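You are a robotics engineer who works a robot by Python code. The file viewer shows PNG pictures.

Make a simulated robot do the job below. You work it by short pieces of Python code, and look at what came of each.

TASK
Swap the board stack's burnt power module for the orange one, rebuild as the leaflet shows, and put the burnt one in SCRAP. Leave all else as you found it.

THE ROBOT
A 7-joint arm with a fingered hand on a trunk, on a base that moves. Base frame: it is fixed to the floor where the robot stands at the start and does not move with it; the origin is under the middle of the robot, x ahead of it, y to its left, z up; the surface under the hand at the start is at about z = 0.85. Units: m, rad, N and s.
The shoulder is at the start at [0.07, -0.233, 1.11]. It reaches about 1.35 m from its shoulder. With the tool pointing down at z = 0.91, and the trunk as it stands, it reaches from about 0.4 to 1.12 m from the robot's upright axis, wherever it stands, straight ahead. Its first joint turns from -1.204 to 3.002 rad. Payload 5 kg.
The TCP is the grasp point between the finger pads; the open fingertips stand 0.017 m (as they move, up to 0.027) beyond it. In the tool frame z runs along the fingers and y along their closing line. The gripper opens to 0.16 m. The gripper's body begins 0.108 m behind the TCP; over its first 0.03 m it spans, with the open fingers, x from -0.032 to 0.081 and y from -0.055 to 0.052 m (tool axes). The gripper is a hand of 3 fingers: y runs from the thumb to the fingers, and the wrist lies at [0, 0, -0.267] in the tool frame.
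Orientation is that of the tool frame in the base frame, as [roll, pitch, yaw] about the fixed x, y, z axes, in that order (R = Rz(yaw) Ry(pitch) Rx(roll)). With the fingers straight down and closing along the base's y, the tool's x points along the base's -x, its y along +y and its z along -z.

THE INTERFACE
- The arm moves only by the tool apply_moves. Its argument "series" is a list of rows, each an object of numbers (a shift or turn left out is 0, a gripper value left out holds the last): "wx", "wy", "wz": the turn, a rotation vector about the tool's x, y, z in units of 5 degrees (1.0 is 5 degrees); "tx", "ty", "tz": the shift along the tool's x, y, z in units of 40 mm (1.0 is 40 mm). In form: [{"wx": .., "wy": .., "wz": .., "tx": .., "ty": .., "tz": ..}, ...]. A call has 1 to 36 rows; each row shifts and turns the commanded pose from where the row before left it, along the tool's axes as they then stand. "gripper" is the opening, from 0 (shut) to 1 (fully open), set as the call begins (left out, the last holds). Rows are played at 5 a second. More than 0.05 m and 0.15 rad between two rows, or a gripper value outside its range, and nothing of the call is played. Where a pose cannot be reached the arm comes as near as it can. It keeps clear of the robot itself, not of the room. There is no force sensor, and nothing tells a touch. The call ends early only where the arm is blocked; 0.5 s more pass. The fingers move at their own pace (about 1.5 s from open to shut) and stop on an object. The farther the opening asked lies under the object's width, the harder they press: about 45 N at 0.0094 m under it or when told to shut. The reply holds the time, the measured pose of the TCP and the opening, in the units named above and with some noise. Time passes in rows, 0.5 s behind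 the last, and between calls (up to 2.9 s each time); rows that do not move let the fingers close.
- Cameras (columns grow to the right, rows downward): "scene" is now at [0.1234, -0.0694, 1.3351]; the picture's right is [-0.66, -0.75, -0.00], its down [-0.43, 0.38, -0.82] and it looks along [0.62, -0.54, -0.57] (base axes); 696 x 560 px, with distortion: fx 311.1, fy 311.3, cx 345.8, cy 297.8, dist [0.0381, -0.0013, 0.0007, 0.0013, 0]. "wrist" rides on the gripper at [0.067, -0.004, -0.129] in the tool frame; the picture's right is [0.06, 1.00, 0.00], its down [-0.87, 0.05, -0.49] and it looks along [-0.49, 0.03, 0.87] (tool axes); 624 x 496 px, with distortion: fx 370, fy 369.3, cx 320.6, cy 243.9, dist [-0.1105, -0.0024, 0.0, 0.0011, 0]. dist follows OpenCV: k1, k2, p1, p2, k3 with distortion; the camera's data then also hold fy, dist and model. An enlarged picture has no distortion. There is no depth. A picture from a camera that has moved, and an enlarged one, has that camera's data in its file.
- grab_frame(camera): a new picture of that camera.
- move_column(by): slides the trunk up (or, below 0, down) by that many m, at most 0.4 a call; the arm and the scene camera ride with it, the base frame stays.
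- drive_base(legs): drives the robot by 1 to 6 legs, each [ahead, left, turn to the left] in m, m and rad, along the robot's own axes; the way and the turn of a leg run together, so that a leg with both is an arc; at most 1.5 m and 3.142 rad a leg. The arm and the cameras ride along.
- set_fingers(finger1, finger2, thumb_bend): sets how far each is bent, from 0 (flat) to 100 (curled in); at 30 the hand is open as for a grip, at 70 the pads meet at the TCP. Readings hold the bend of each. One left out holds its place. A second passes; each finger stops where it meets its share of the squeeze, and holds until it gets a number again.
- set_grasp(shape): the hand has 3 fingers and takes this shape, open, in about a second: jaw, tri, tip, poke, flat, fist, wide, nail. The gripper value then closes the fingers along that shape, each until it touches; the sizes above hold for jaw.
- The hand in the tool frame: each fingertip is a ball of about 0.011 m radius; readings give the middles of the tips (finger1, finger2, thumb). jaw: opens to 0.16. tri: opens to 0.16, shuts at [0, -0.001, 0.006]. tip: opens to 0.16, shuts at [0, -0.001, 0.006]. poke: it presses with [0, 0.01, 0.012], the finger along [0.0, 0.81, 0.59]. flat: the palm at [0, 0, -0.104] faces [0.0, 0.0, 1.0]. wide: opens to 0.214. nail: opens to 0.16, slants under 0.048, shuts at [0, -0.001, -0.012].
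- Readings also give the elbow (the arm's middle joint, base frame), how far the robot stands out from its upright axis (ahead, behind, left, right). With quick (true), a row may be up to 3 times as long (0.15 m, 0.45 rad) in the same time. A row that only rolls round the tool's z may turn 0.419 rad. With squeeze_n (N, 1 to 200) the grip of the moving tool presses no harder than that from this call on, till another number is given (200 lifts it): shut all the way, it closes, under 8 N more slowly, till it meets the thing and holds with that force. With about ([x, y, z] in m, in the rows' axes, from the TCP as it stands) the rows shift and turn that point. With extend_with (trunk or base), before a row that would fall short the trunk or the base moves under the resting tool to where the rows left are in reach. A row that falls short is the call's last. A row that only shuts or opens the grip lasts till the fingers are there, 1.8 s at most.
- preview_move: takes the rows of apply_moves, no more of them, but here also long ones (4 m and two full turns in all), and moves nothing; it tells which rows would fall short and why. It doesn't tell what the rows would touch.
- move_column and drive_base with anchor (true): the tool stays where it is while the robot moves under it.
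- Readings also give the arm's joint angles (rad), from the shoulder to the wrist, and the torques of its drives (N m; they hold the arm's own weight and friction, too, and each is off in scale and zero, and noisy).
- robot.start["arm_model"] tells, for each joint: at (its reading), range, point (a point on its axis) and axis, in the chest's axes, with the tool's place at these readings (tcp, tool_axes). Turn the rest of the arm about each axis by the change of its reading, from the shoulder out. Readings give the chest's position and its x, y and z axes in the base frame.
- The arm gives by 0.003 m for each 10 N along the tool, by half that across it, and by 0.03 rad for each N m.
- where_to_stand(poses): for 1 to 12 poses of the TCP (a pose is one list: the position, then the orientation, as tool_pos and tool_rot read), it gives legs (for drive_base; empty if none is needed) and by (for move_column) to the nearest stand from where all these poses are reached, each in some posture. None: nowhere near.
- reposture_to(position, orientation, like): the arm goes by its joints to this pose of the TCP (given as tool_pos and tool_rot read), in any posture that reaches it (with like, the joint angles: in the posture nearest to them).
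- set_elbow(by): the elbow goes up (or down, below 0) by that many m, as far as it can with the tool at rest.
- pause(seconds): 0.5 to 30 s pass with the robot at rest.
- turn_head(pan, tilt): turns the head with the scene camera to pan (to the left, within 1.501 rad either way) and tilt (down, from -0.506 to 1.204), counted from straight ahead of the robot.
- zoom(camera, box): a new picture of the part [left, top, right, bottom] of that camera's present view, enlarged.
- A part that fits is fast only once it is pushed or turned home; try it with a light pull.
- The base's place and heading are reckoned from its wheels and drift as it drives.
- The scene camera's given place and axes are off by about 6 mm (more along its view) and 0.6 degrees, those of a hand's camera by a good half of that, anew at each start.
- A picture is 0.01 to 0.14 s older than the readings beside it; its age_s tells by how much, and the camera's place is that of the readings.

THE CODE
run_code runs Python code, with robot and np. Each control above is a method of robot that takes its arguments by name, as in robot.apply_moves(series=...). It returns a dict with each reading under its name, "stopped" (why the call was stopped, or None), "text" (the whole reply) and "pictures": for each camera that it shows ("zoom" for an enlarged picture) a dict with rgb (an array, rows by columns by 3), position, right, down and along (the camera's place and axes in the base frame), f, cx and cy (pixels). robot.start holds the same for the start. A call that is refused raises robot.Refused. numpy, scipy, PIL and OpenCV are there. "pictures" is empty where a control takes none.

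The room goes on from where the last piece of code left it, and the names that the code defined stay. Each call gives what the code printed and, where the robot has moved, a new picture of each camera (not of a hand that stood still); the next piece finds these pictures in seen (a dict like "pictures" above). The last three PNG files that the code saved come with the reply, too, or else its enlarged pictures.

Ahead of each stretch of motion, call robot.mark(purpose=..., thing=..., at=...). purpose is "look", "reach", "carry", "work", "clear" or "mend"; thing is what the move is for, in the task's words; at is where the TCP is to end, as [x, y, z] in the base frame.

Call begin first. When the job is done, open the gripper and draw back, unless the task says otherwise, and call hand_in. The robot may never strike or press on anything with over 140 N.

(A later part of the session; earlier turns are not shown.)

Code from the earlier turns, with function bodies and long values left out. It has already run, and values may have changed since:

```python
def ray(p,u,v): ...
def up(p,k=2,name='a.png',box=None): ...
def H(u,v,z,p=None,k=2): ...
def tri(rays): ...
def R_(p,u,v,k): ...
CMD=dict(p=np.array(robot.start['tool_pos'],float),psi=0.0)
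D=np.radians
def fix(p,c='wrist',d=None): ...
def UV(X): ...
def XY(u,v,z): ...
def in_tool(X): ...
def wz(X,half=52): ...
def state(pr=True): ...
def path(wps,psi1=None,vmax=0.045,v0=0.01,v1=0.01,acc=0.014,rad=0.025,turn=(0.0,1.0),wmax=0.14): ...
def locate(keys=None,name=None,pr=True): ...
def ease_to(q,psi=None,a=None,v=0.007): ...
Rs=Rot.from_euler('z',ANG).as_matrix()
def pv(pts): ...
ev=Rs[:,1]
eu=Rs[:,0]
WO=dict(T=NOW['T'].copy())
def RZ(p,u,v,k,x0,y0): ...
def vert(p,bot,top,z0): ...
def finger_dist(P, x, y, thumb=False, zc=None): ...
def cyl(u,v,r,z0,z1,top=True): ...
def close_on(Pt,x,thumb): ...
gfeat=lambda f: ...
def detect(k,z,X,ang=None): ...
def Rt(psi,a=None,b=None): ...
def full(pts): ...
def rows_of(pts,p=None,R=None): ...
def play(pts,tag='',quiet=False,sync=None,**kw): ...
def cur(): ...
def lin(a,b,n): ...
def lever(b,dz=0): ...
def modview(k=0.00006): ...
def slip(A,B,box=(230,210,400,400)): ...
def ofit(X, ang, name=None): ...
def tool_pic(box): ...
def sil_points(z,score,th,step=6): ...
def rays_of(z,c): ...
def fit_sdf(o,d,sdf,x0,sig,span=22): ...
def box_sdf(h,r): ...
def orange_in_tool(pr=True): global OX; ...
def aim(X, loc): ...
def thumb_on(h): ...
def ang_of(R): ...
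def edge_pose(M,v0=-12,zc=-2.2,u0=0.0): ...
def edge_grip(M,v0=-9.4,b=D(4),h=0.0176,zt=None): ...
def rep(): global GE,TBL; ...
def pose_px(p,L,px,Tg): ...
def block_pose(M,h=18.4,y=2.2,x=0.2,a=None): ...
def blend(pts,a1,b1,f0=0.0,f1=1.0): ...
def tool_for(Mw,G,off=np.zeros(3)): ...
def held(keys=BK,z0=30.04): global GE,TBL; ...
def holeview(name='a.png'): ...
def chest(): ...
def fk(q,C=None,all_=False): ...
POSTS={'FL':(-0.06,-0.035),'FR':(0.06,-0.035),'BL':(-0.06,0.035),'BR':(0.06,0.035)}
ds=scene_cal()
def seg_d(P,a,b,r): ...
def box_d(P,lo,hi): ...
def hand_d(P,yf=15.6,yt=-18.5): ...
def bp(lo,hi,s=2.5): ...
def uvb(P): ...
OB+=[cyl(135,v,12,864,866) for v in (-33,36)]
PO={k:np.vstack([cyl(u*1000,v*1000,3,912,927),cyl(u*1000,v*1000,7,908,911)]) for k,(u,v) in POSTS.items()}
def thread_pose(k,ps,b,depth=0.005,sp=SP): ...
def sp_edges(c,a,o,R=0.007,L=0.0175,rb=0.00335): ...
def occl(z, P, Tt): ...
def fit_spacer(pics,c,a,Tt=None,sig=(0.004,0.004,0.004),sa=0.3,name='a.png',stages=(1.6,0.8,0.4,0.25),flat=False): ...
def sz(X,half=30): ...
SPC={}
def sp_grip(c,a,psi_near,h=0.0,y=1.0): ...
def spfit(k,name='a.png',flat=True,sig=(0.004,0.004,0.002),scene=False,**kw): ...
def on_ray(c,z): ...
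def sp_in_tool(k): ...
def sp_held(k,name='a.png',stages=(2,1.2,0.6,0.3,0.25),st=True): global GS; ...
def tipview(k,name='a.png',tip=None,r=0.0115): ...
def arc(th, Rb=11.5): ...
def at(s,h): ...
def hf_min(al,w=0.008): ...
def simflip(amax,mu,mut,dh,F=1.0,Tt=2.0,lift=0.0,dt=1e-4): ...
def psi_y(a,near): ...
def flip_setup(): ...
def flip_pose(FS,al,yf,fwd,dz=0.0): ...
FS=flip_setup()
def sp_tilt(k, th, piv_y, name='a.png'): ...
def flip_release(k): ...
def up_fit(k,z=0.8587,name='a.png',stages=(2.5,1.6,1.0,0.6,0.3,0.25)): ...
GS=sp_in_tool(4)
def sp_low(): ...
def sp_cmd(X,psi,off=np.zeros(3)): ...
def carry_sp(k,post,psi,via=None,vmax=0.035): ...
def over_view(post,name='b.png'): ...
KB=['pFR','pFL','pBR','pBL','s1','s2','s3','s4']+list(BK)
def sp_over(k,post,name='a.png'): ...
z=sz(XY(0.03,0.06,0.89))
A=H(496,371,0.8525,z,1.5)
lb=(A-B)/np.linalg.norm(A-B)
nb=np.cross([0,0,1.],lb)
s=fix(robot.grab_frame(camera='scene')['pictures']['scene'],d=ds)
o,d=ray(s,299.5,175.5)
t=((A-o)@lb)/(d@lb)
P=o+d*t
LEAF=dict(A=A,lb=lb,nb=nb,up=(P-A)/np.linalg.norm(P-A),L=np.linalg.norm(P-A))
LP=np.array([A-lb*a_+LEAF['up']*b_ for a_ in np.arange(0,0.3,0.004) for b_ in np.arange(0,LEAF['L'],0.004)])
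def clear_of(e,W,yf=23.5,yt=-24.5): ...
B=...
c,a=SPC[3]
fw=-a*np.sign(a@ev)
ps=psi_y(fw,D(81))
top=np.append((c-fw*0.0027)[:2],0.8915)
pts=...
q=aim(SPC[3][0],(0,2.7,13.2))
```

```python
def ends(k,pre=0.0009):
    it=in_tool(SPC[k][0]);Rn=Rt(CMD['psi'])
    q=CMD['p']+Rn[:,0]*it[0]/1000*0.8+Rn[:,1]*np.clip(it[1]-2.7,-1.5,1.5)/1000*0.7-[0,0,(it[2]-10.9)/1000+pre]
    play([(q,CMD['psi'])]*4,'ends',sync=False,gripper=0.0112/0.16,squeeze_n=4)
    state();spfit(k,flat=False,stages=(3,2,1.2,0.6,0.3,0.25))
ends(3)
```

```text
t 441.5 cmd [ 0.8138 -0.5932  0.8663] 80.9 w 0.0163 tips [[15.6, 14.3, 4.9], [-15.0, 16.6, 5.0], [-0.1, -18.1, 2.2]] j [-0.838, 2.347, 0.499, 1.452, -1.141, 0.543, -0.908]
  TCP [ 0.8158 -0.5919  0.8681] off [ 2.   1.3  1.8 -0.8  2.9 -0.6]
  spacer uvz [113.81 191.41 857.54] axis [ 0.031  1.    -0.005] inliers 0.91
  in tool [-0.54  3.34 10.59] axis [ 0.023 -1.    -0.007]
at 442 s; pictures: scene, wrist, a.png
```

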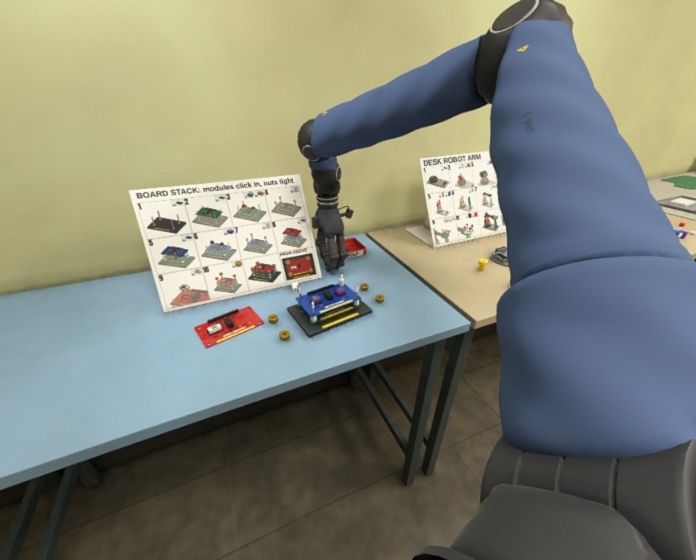

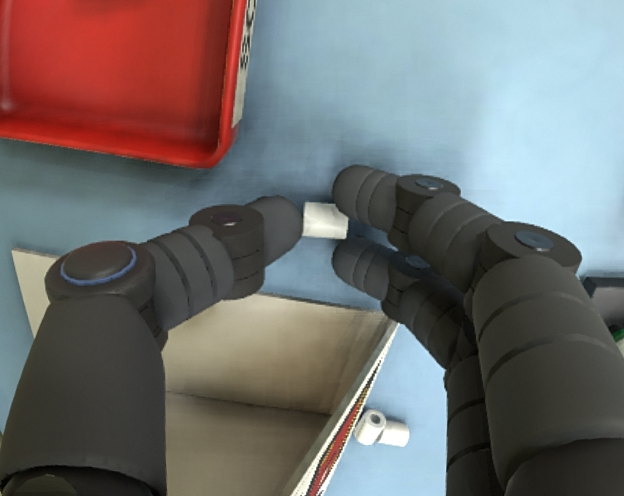

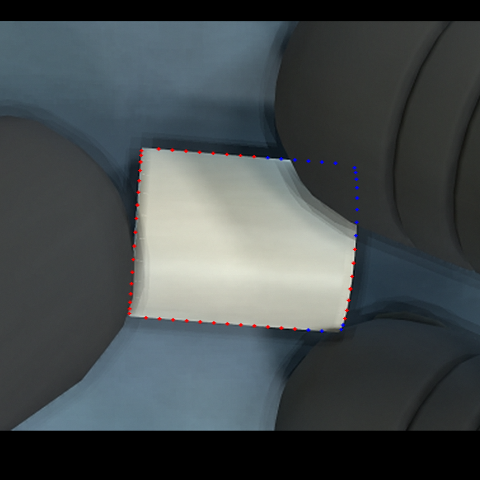

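```python
def tilt1(k,dz=0.0):
    global FS
    FS=flip_setup();FS['zt']=SPC[k][0][2]-0.007
    play([flip_pose(FS,D(t),0.0158,t/16*0.003,dz*min(1,t/5)) for t in (2,6,11,16)],'tilt 1',sync=False)
    state();sp_tilt(k,D(25),0.008)
robot.mark(purpose='work',thing='spacer',at=[float(x) for x in CMD['p']+Rt(CMD['psi'],0,0)[:,1]*0.017+[0,0,0.006]])
tilt1(3)
```

```text
t 442.9 cmd [ 0.8085 -0.5923  0.8702] 80.9 w 0.0129 tips [[15.0, 13.8, 4.6], [-15.3, 15.3, 4.9], [-0.1, -16.0, 4.5]] j [-0.721, 2.162, 0.527, 1.703, -1.019, 0.195, -0.796]
  TCP [ 0.809  -0.5922  0.87  ] off [ 0.5  0.1 -0.1 -3.   4.8 -0.1]
  spacer uvz [115.61 187.48 858.58] axis [-0.04  -0.928 -0.371] inliers 0.97
  in tool [-0.19  3.87 10.82] axis [ 0.035 -0.994 -0.105]
  tipped 21.8
at 443 s; pictures: scene, wrist, a.png
```

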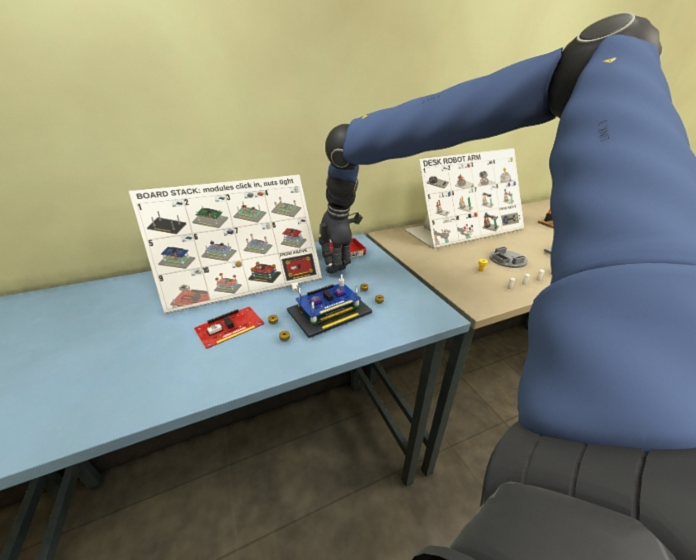

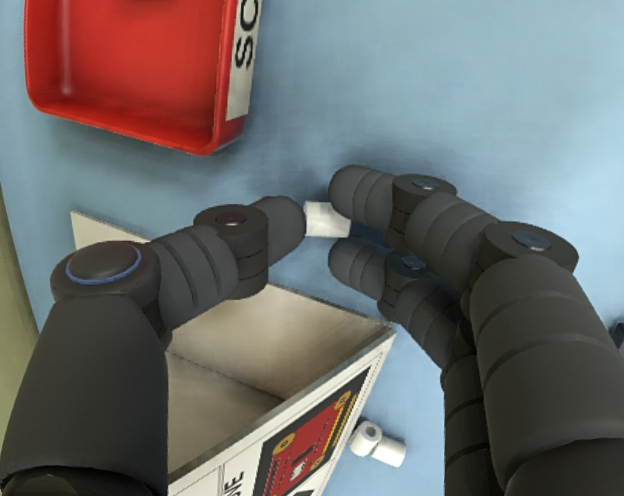

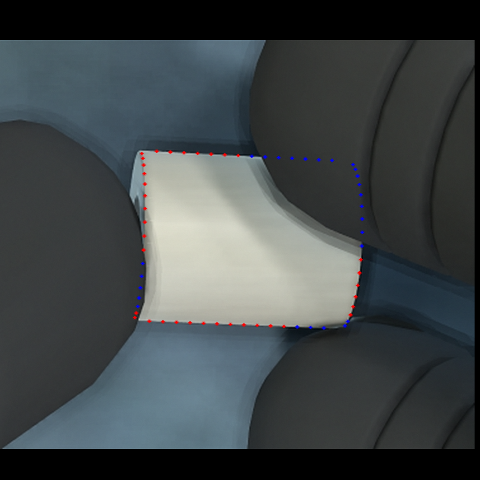

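```python
def tilt2(k,dz=0.0):
    pts=[flip_pose(FS,D(t),yf,t/16*0.003,dz) for t,yf in ((20,0.0152),(25,0.0142),(30,0.0132),(35,0.0126),(39,0.0124))]
    play(pts,'tilt 2',sync=False,gripper=0.003/0.16,squeeze_n=2)
    state();sp_tilt(k,D(60),0.010);up(sz(SPC[k][0],30),1.6,'b.png',box=(200,150,500,410))
tilt2(3)
```

```text
t 444.4 cmd [ 0.7967 -0.5904  0.8724] 80.9 w 0.0062 tips [[15.2, 12.0, 5.8], [-14.3, 12.4, 6.0], [0.7, -14.0, 4.1]] j [-0.593, 1.916, 0.475, 1.976, -0.836, -0.274, -0.826]
  TCP [ 0.7973 -0.5912  0.8729] off [ 0.7 -0.8  0.6  0.9  6.5  1.7]
  spacer uvz [116.32 179.38 865.55] axis [-0.137 -0.395 -0.909] inliers 0.77
  in tool [-0.22  2.41  7.51] axis [ 0.135 -0.876 -0.463]
  tipped 65.3
at 444 s; pictures: scene, wrist, a.png, b.png
```

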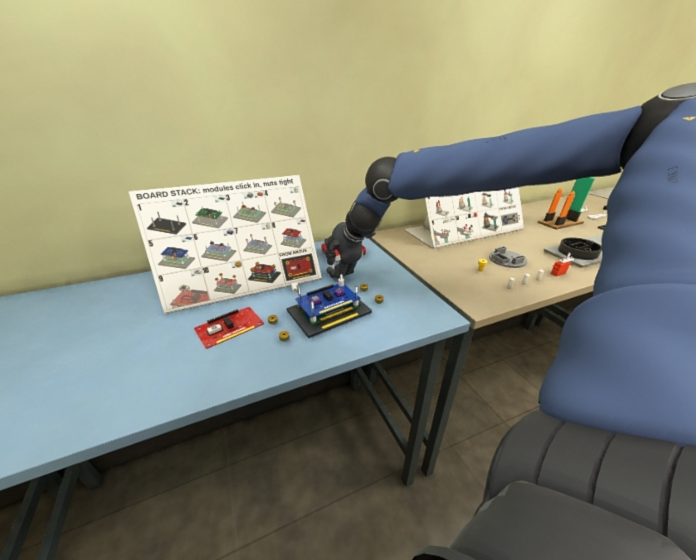

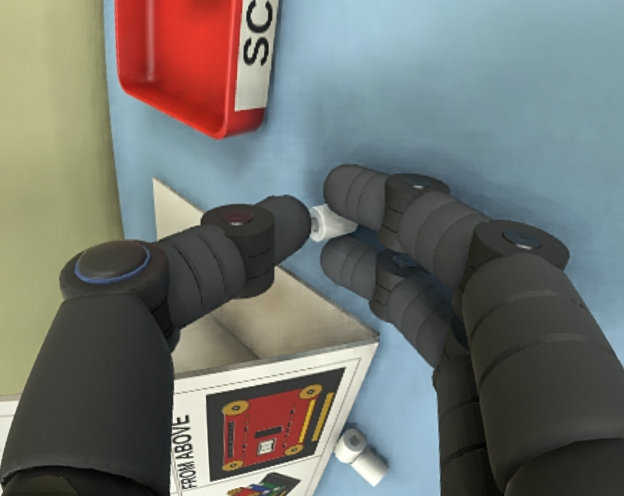

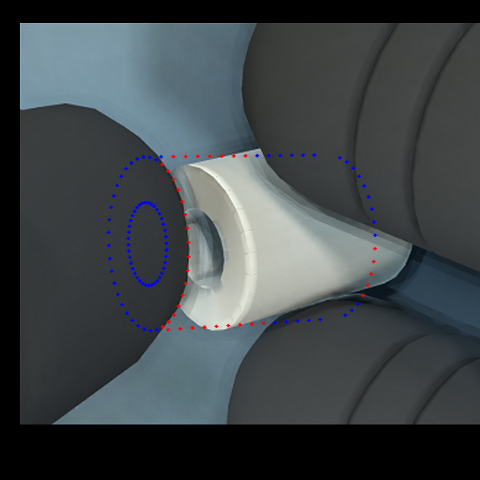

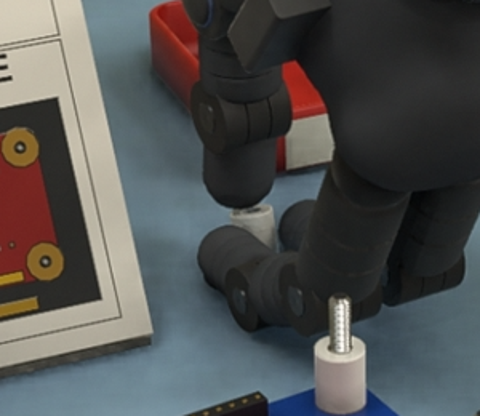

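```python
sp_tilt(3,D(72),0.0115,'b.png')
flip_release(3);up_fit(3)
```

```text
spacer uvz [115.55 179.32 859.61] axis [-0.011 -0.265 -0.964] inliers 1.00
  in tool [-1.    6.17 12.1 ] axis [ 0.009 -0.809 -0.588]
  tipped 74.6
0.007312500000000036 0.020791718798544908
t 446.5 cmd [ 0.801  -0.5911  0.869 ] 80.9 w 0.028 tips [[15.2, 23.2, 6.2], [-14.8, 23.7, 6.4], [0.1, -24.9, 4.9]] j [-0.815, 2.332, 0.494, 1.485, -1.15, 0.539, -0.904]
  TCP [ 0.801  -0.5909  0.8702] off [0.  0.2 1.2 3.9 2.6 3. ]
  spacer uvz [115.78 177.44 858.66] axis [ 0.003 -0.001  1.   ] inliers 0.84
  in tool [ 0.21  2.5  11.59] axis [ 0.    -0.022  1.   ]
at 447 s; pictures: scene, wrist, b.png, a.png
```

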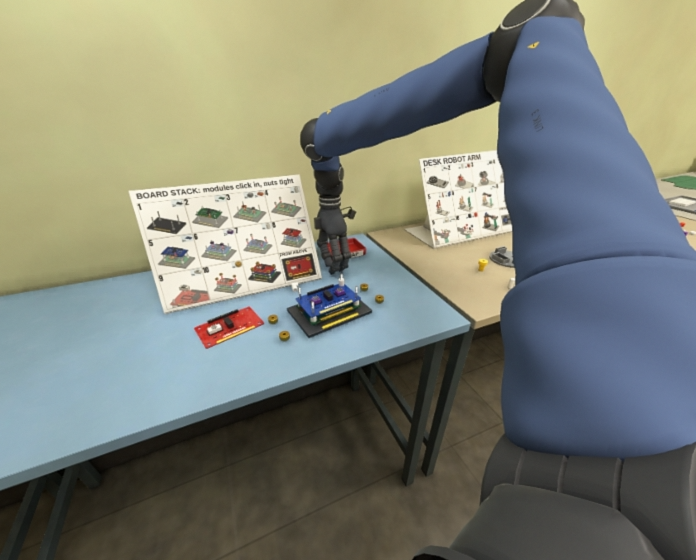

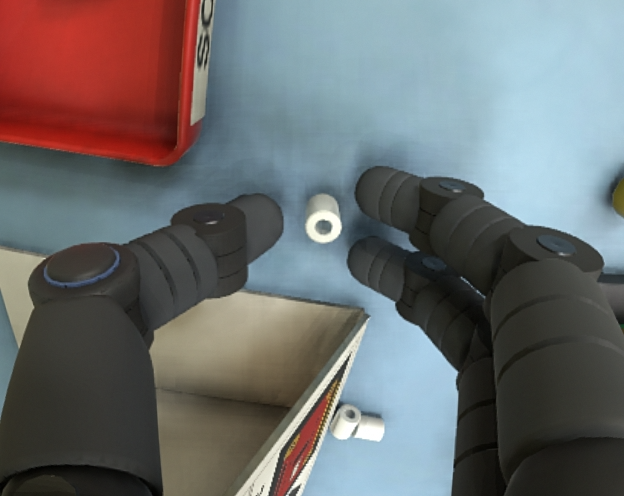

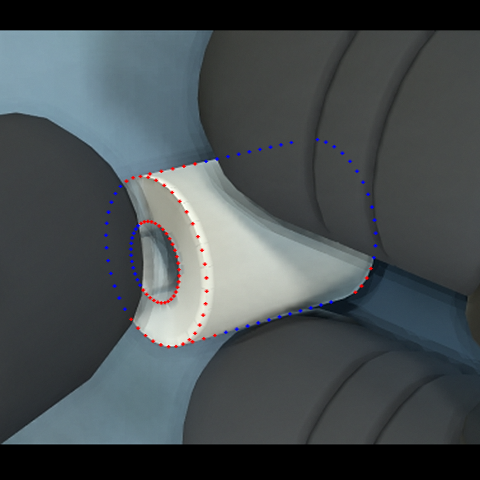

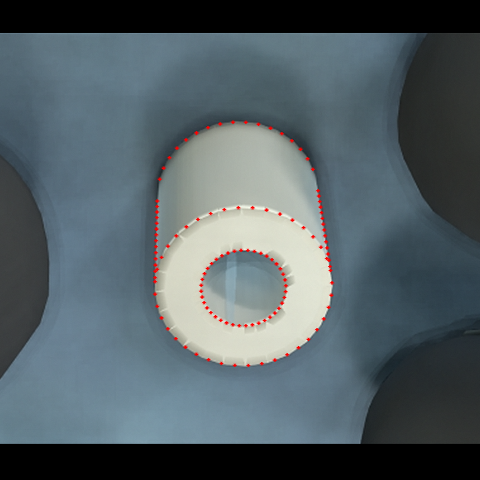

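```python
WO['s12c']=wz(XY(-0.027,0.15,0.858),52);WO['leafside']=wz(XY(0.0,0.19,0.89),130)
def grip_up(k,post):
    global GS
    q=aim(SPC[k][0],(0.0,4.2,9.9))
    robot.mark(purpose='reach',thing='spacer',at=[float(x) for x in q])
    play([(q,CMD['psi'])]*5,'grip spacer',sync=False,gripper=0.001/0.16,squeeze_n=2,quiet=True)
    state();c,a=SPC[k];GS=(np.array([-0.2,4.2,in_tool(c)[2]]),np.array([0.001,0.03,-1.0]));sp_held(k,'b.png',stages=(1.6,0.8,0.4,0.25),st=False)
    robot.mark(purpose='carry',thing='spacer',at=[float(x) for x in XY(*POSTS[post],0.915)])
    p0=CMD['p'].copy()
    play([(p0+[0,0,d],CMD['psi']) for d in (0.004,0.012,0.022)],'lift spacer',sync=False)
    sp_held(k,stages=(1.6,0.8,0.4,0.25))
grip_up(3,'FR')
```

```text
TCP [ 0.8029 -0.5916  0.8695] off [0.3 0.  2.2 1.3 1.4 2.4]
  spacer uvz [115.12 176.25 859.61] axis [-0.009 -0.001  1.   ] inliers 0.78
  in tool [-0.87  5.67 10.01] axis [ 0.01 -0.02  1.  ]
t 449.0 cmd [ 0.8026 -0.5916  0.8893] 80.9 w 0.0012 tips [[15.3, 9.4, 6.6], [-15.3, 11.7, 6.0], [-0.2, -12.8, 5.3]] j [-0.794, 2.344, 0.487, 1.477, -1.166, 0.56, -0.916]
  TCP [ 0.8023 -0.5912  0.8899] off [-0.3  0.4  0.5  1.5  2.3  3.2]
  spacer uvz [114.88 175.5  880.06] axis [ 0.013  0.003 -1.   ] inliers 0.79
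  in tool [-0.79  5.81  9.91] axis [ 0.014 -0.023  1.   ]
at 449 s; pictures: scene, wrist, b.png, a.png
```

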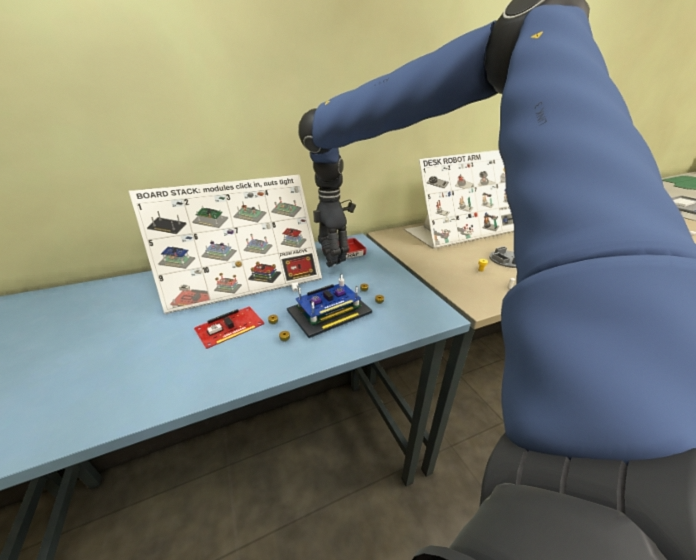

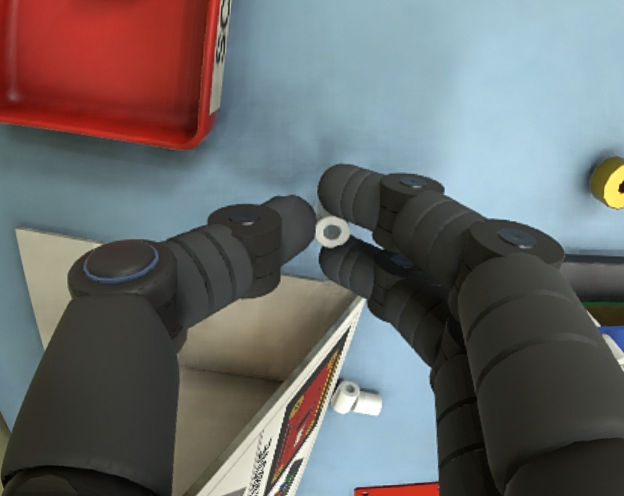

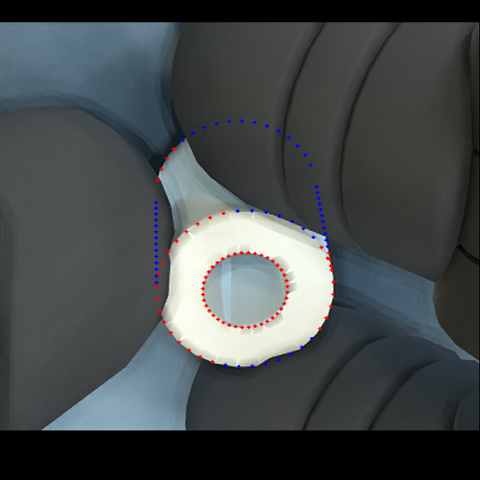

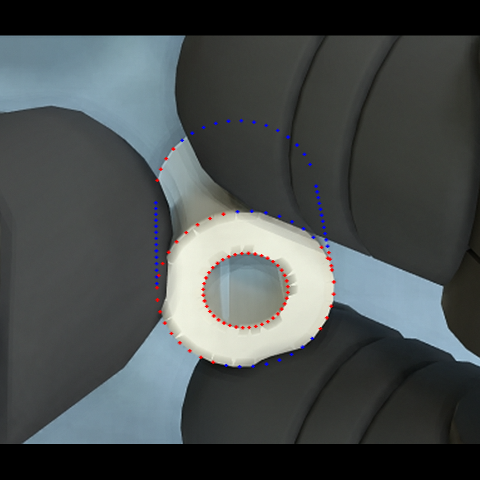

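```python
carry_sp(3,'FR',CMD['psi'],via=[XY(0.10,0.105,0)]);e=sp_over(3,'FR');over_view('FR')
```

```text
t 451.5 cmd [ 0.6026 -0.5052  0.9495] 80.9 w 0.0011 tips [[15.3, 9.4, 6.6], [-15.3, 11.7, 6.0], [-0.2, -12.8, 5.3]] j [-0.33, 2.234, 0.302, 2.047, -1.175, 0.518, -0.625]
  feats pBR b2 b3 c0 c1 c2 c3 c6 c20 (3 dropped) max 0.16 shift [ 0.2384 -1.3226  0.1517 -1.6079  1.7978  4.1421] {'r': [-0.6, -0.8, 0.2], 'b': [0.1, -0.2, 0.6], 'g': [0.1, -0.2, 2.7]}
  TCP [ 0.6027 -0.5054  0.9509] off [ 0.1 -0.2  1.4 -3.9  3.7  7.5]
  spacer uvz [ 60.31 -35.   941.21] axis [ 0.004 -0.003 -1.   ] inliers 0.77
  in tool [-0.74  5.89  9.83] axis [ 0.013 -0.023  1.   ]
  lower end from post tip [ 0.34 -0.03  5.46]
at 451 s; pictures: scene, wrist, c.png, a.png, b.png
```

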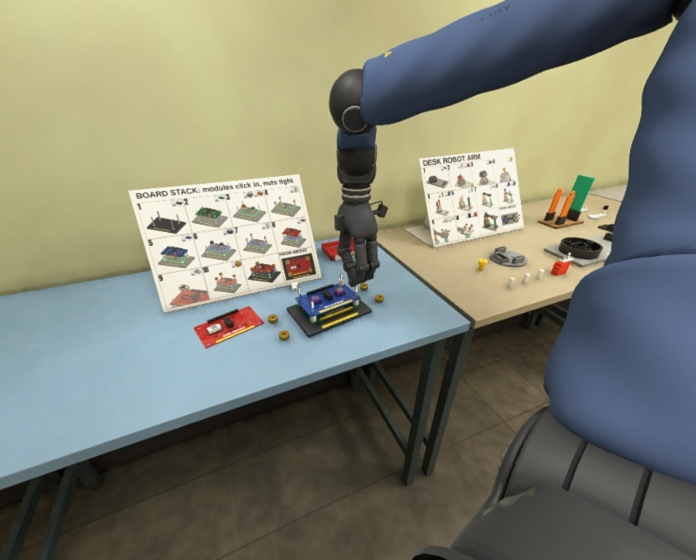

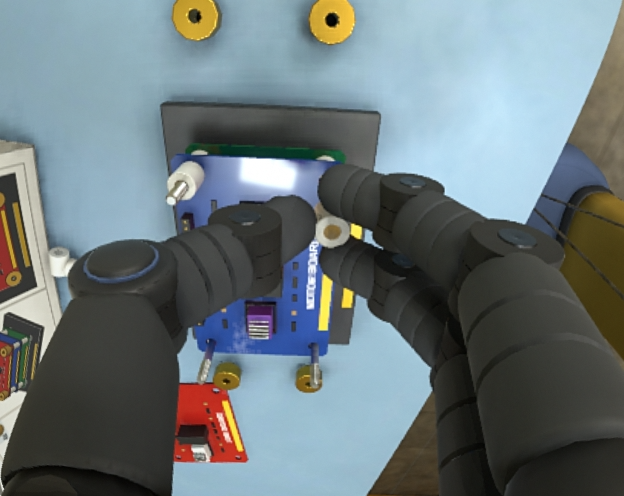

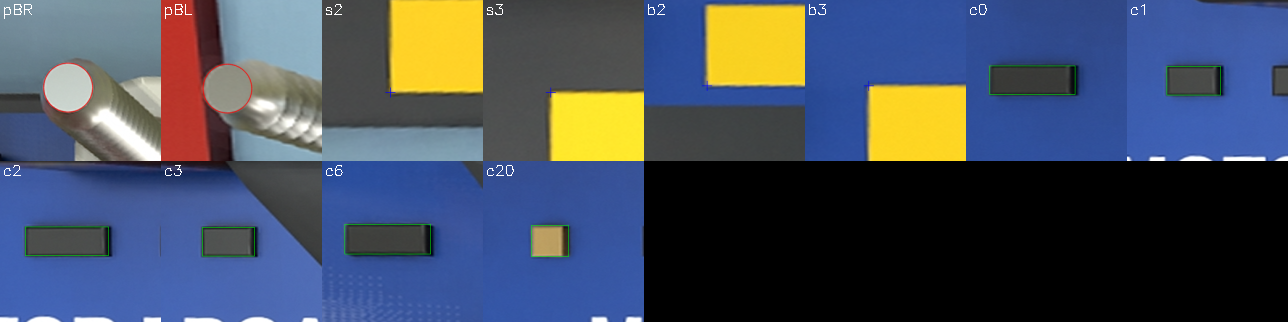

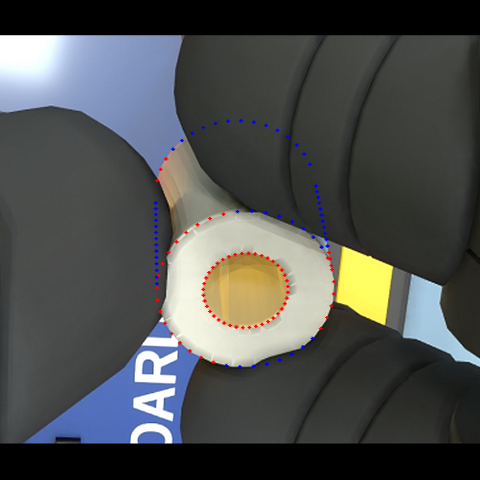

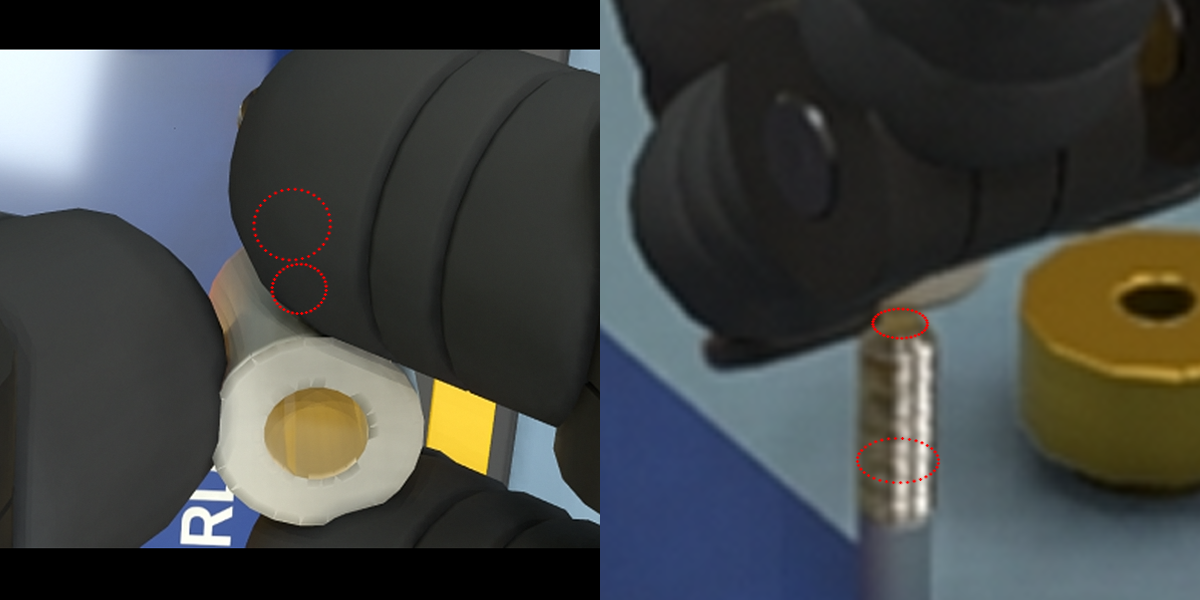

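```python
q=CMD['p']-eu*0.0003
play([(q-[0,0,d],CMD['psi']) for d in (0.003,0.0055,0.008,0.011)],'S3 enter',sync=False)
e=sp_over(3,'FR');over_view('FR')
```

```text
t 452.7 cmd [ 0.6026 -0.5049  0.9385] 80.9 w 0.0011 tips [[15.3, 9.4, 6.6], [-15.3, 11.7, 6.0], [-0.2, -12.8, 5.3]] j [-0.346, 2.229, 0.3, 2.051, -1.162, 0.501, -0.62]
  feats pBR b2 b3 c0 c1 c2 c3 c6 c20 c21 (3 dropped) max 0.20 shift [ 0.4174  0.0673 -0.0262 -2.5462  2.4248  4.7922] {'r': [-0.6, -0.8, 0.2], 'b': [0.1, -0.2, 0.8], 'g': [0.1, -0.2, 2.7]}
  TCP [ 0.6031 -0.5053  0.9394] off [ 0.5 -0.4  0.9 -3.8  4.5  8.4]
  spacer uvz [ 60.26 -34.81 929.7 ] axis [-0.003 -0.008 -1.   ] inliers 0.84
  in tool [-0.7   6.12  9.85] axis [ 0.006 -0.018  1.   ]
  lower end from post tip [ 0.23  0.12 -6.05]
at 453 s; pictures: scene, wrist, c.png, a.png, b.png
```

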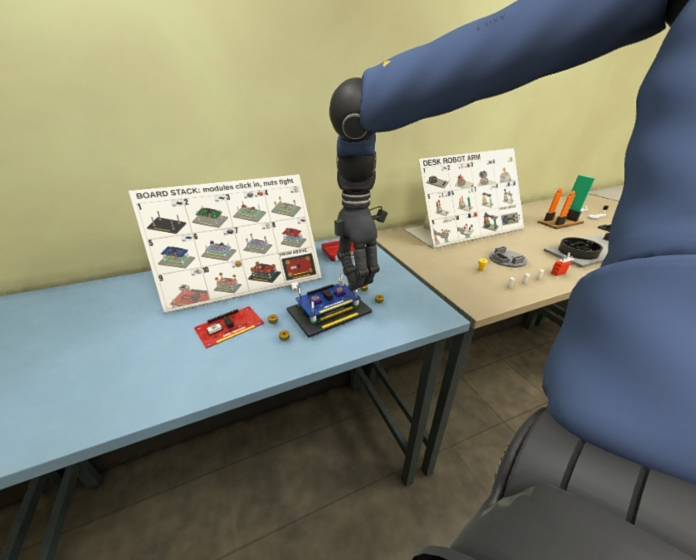

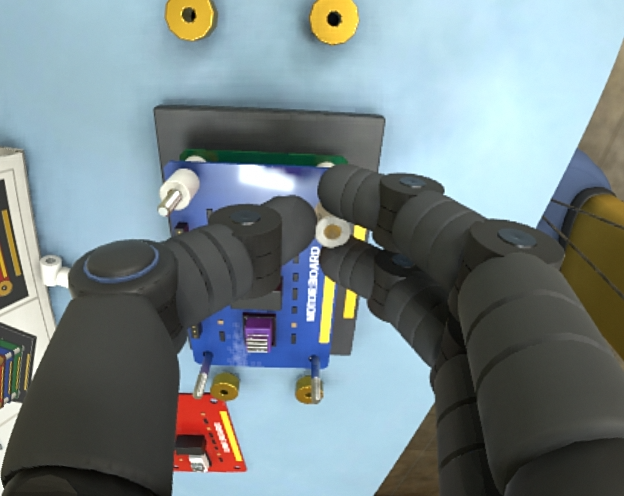

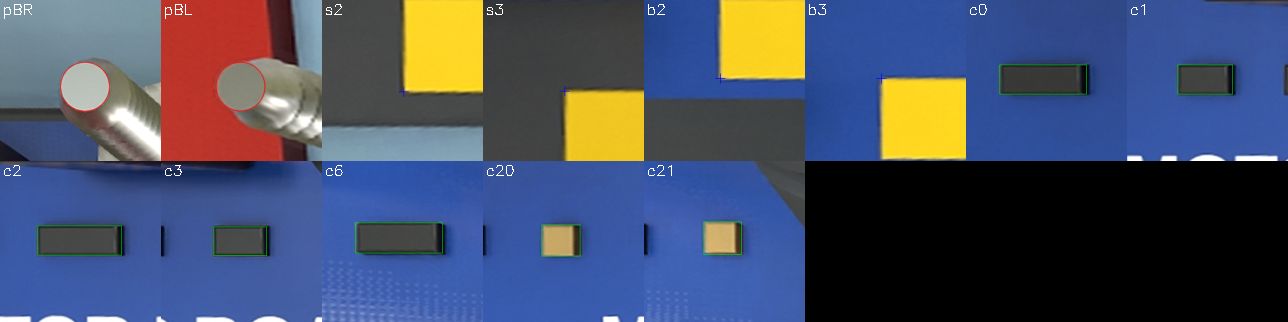

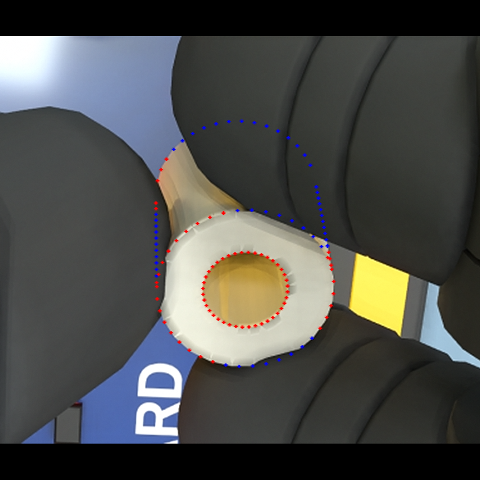

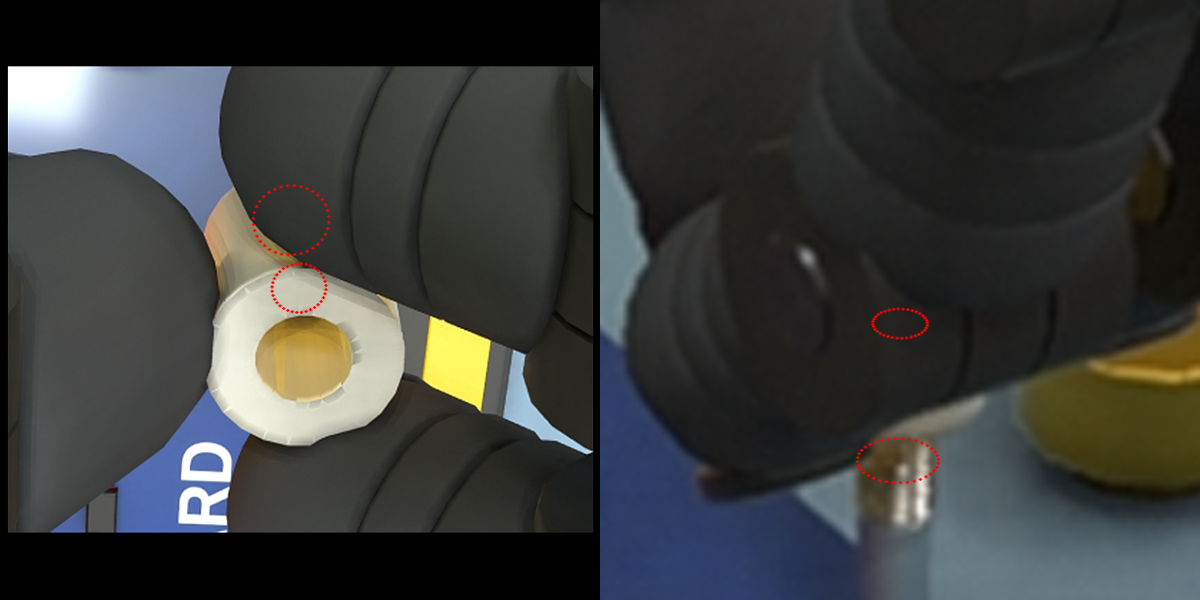

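```python
def seat_sp(depth,w=0.025):
    q=CMD['p'].copy()
    play([(q-[0,0,depth*f],CMD['psi']) for f in (0.15,0.45,0.75,0.93,1.0)],'spacer down post',sync=False,quiet=True)
    q=CMD['p'].copy();up_=np.append(q[:2],0.958)
    robot.mark(purpose='clear',thing='spacer',at=[float(x) for x in up_])
    play([(q,CMD['psi'])]+[(q+(up_-q)*f,CMD['psi']) for f in (0.04,0.3,0.75,1.0)],'spacer let go',sync=False,gripper=w/0.16,squeeze_n=30)
    state();locate(KB)
seat_sp(0.025)
up(WO['leafside'],1.6,'b.png')
zz=[WO['s12b'][0],WO['s12c']]
SPC[2]=fit_spacer(zz,*SPC[2],flat=True,sig=(0.002,0.002,0.001),name=None,stages=(1.5,0.8,0.4))
SPC[1]=fit_spacer(zz,*SPC[1],flat=True,sig=(0.002,0.002,0.001),name='c.png',stages=(1.5,0.8,0.4))
up(sz(XY(0.03,0.06,0.89)),1.5,'a.png')
```

```text
t 456.4 cmd [ 0.6026 -0.5049  0.958 ] 80.9 w 0.0256 tips [[15.1, 23.4, 6.3], [-15.3, 23.3, 5.1], [-0.2, -23.7, 5.1]] j [-0.323, 2.243, 0.297, 2.039, -1.175, 0.532, -0.634]
  TCP [ 0.6044 -0.5057  0.9575] off [ 1.8 -0.8 -0.5 -0.1  3.1  4.5]
  feats b2 b3 c0 c1 c2 c3 c4 c5 c6 c20 c21 c22 (4 dropped) max 0.06 shift [-0.1251 -0.3989  0.029   0.1533 -0.4935  0.5624] {'r': [-0.6, -0.8, 0.2], 'b': [0.1, -0.2, 0.8], 'g': [0.1, -0.2, 2.7]}
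  TCP [ 0.6043 -0.5061  0.9576] off [ 1.7 -1.2 -0.4  0.1  2.6  5.1]
  spacer uvz [-30.66 140.87 856.44] axis [0.265 0.964 0.   ] inliers 0.91
  spacer uvz [-24.01 154.3  856.98] axis [ 0.968 -0.25   0.   ] inliers 0.93
at 456 s; pictures: scene, wrist, b.png, c.png, a.png
```

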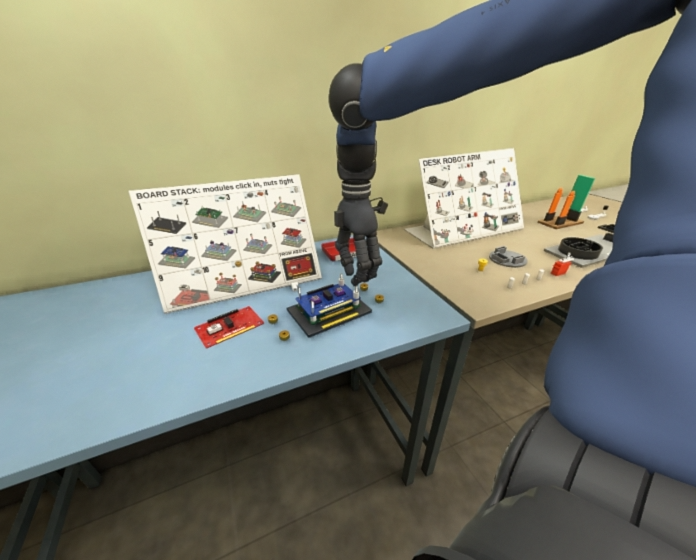

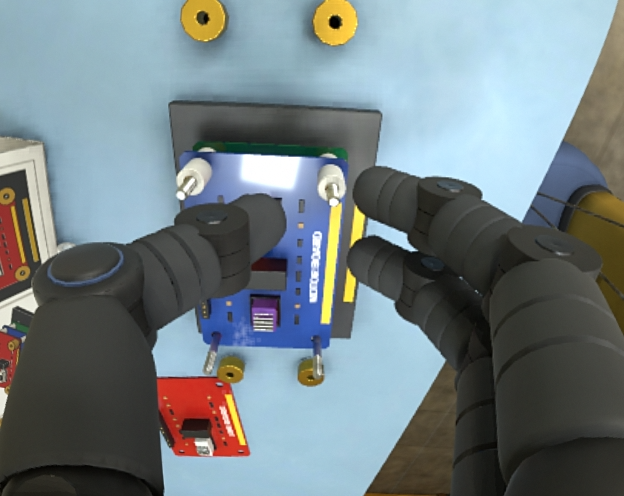

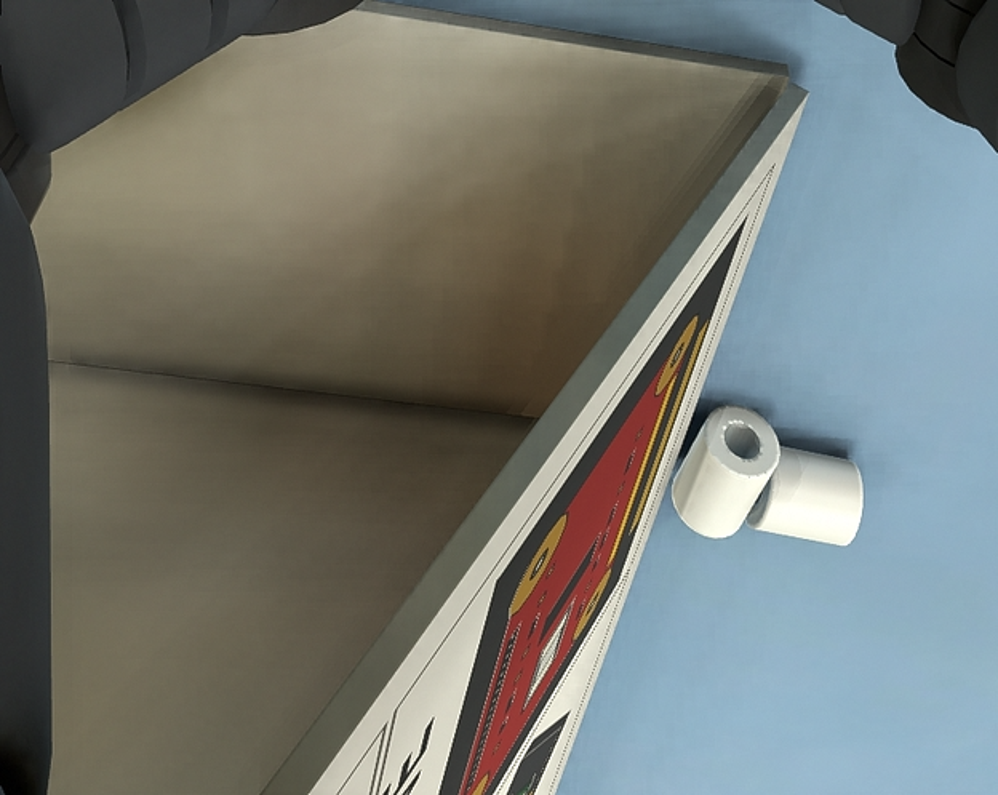

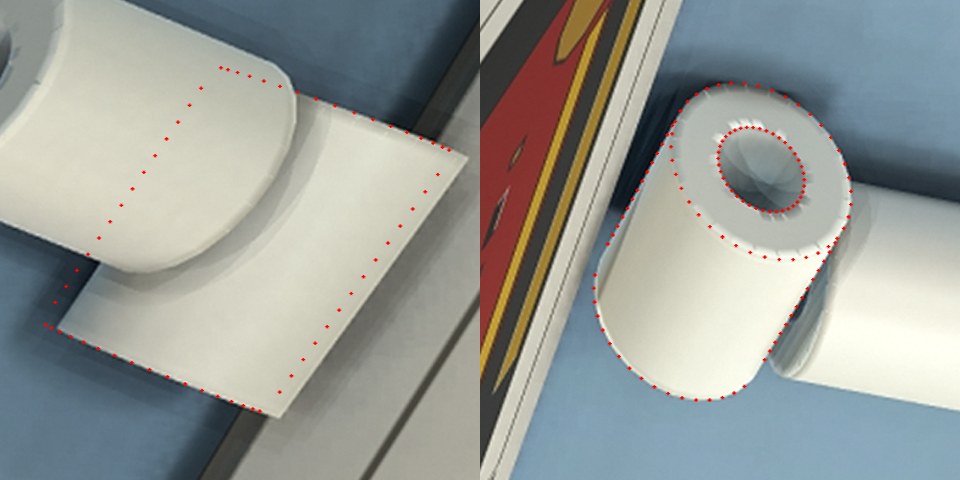

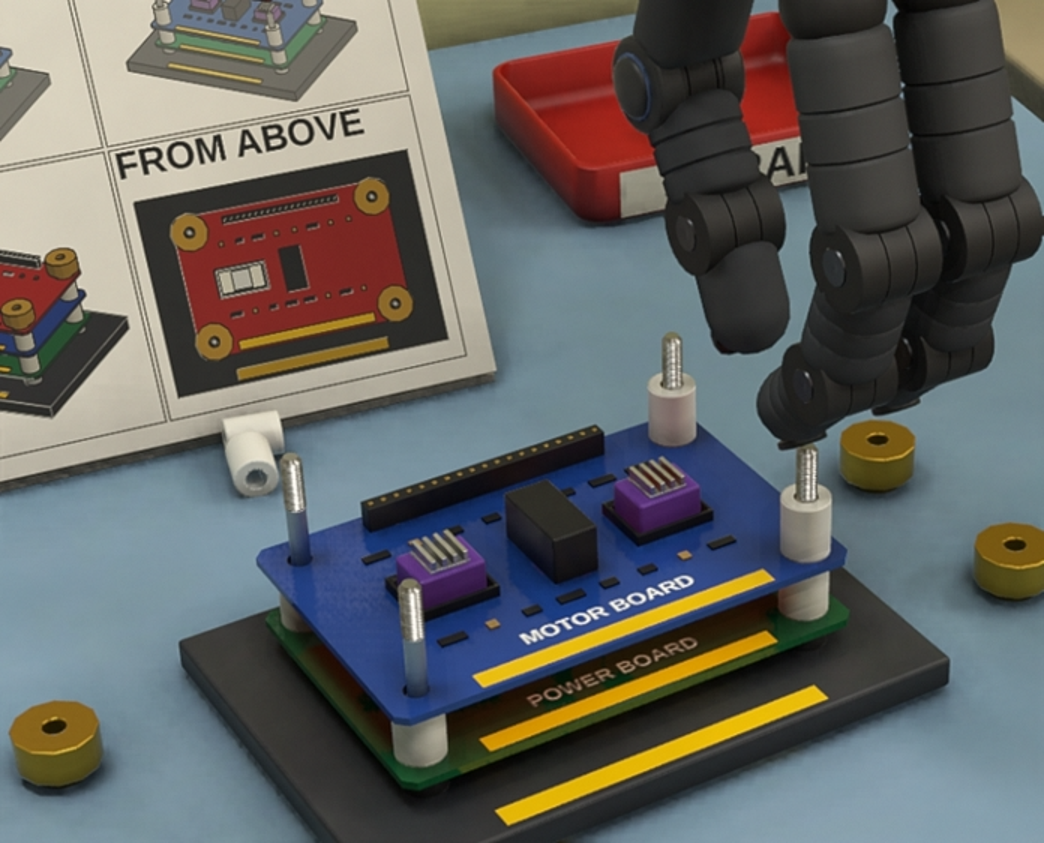

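```python
z=sz(XY(0.03,0.06,0.89));w=WO['leafside']
A,er=tri([R_(w,808,93,1.6),R_(z,496,371,1.5)]);print(UV(A).round(1),er)
def line(pw,pz):
    n1=np.cross(R_(w,808,93,1.6)[1],R_(w,*pw,1.6)[1]);n2=np.cross(R_(z,496,371,1.5)[1],R_(z,*pz,1.5)[1]);d=np.cross(n1,n2);return d/np.linalg.norm(d)
e_up=line((308,795),(415,0));e_up*=np.sign(e_up[2]);e_b=line((558,795),(5,480));e_b*=np.sign(e_b@eu)
print((Rs.T@e_up).round(3),(Rs.T@e_b).round(3),e_up@e_b)
lb=np.append(e_b[:2],0);lb/=np.linalg.norm(lb);nb=np.cross([0,0,1.],lb);lean=np.arctan2(e_up@nb,e_up[2]);print('lean',np.degrees(lean))
LEAF=dict(A=A,lb=lb,nb=nb,up=nb*np.sin(lean)+np.array([0,0,1.])*np.cos(lean),L=0.3);LEAF['n']=np.cross(lb,LEAF['up'])
LP=np.array([A-lb*a_+LEAF['up']*b_ for a_ in np.arange(0,0.3,0.003) for b_ in np.arange(0,LEAF['L'],0.003)])
for k in (1,2): print(k,'in front of foot',-(SPC[k][0]-A)@nb*1000,'from plane',(SPC[k][0]-A)@LEAF['n']*1000)
```

```text
[ 61.4 150.7 855.8] [np.float64(0.00042735874197036674), np.float64(0.0004273587419705322)]
[0.073 0.493 0.867] [ 0.99  -0.144 -0.003] -0.002128858746790864
lean 29.87662440397996
1 in front of foot 8.80237305052128 from plane 8.201102553658432
2 in front of foot 23.055260380035854 from plane 20.29069692012265
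at 456 s; pictures: 5166_zoom.png
```

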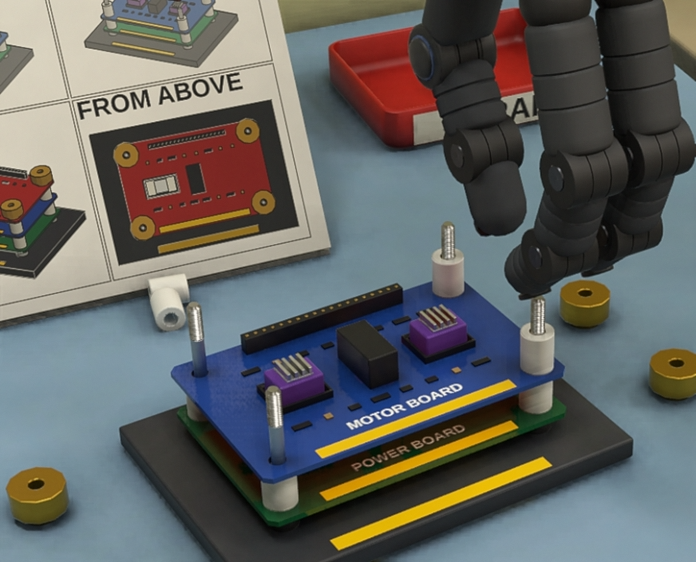

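```python
def hand_d(P,yf=15.6,yt=-18.5):
    d=[finger_dist(P,15,yf),finger_dist(P,-15,yf),finger_dist(P,0,yt,True)]
    for x in (15,-15): d+=[seg_d(P,(x,yf+21,-10),(x,yf+31,-41),13),seg_d(P,(x,yf+31,-41),(x,30,-100),14)]
    d+=[seg_d(P,(0,yt-13,-15),(0,yt-25,-48),14.5),seg_d(P,(0,yt-25,-48),(0,-32,-100),15)]
    Q=np.c_[(P[:,0]-69)*0.87+(P[:,2]+133)*0.49,P[:,1]+4,-(P[:,0]-69)*0.49+(P[:,2]+133)*0.87]
    d+=[box_d(P,(-25,-47,-157),(25,45,-110))-10,box_d(P,(-47,-15,-170),(-30,15,-120)),seg_d(P,(0,0,-180),(0,0,-267),43),box_d(Q,(-14,-18,-18),(14,18,16)),seg_d(P,(30,-4,-165),(72,-4,-168),4)]
    return np.min(d,0)
c,a=SPC[1];c=c+nb*0.0005;a=a*np.sign(a@eu);ps=psi_y(a,D(157));print(np.degrees(ps))
R1=Rt(ps,D(-0.5),0);F1=np.array([0.015,0.0233,0.006])
ball=c+a*0.003+R1[:,0]*0.0050;ball[2]=0.8505+0.014+0.013
g=(ball-R1@F1,ps,D(-0.5),0.0);print('clear at press',clear_of(g,LP),clear_of((g[0]-[0,0,0.0013],*g[1:]),LP))
hv=g[0]+[0,0,0.006]-R1[:,0]*0.003
robot.mark(purpose='mend',thing='spacer',at=[float(x) for x in g[0]])
pts=blend(path([XY(0.02,0.05,0.962),np.append((hv-R1[:,0]*0.02)[:2],0.93),hv],ps,vmax=0.03,v0=0.008,v1=0.003,rad=[0.03,0.02],turn=(0,0.7),wmax=0.135),g[2],0.0,0,0.7)
STK=uvb(np.vstack(list(PO.values())+OB[:5]))
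print([clear_of(e,LP)[0] for e in full(pts)],[clear_of(e,STK)[0] for e in full(pts)],pv(pts))
for al in (0,20,39):
    B=np.append((c+a*0.014-R1[:,0]*(0.015+al/39*0.006))[:2],0.8637);e=(B-Rt(ps,D(al),0)@np.array([0,0.0165,0.006]),ps,D(al),0)
    print(al,clear_of(e,LP),clear_of(e,STK),pv(pts+lin(pts[-1],e,6)))
```

```text
156.80705139765308
clear at press (np.float64(2.1), array([23., 26., 20.])) (np.float64(1.7), array([23., 26., 19.]))
[np.float64(157.1), np.float64(147.1), np.float64(137.8), np.float64(128.6), np.float64(119.2), np.float64(110.0), np.float64(101.2), np.float64(93.0), np.float64(85.0), np.float64(72.8), np.float64(56.5), np.float64(33.0), np.float64(15.0), np.float64(7.6)] [np.float64(14.2), np.float64(15.3), np.float64(26.4), np.float64(23.9), np.float64(14.9), np.float64(20.1), np.float64(28.5), np.float64(31.4), np.float64(31.7), np.float64(37.8), np.float64(49.1), np.float64(57.3), np.float64(60.6), np.float64(63.5)] every row is in reach
0 (np.float64(2.6), array([27., 23., 11.])) (np.float64(55.9), array([-82.,  68., -23.])) every row is in reach
20 (np.float64(4.1), array([28., 23., 12.])) (np.float64(47.4), array([-75.,  68., -44.])) every row is in reach
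39 (np.float64(6.1), array([31., 25., 10.])) (np.float64(36.9), array([ -71.,   52., -104.])) every row is in reach
at 456 s; pictures: scene, wrist
```

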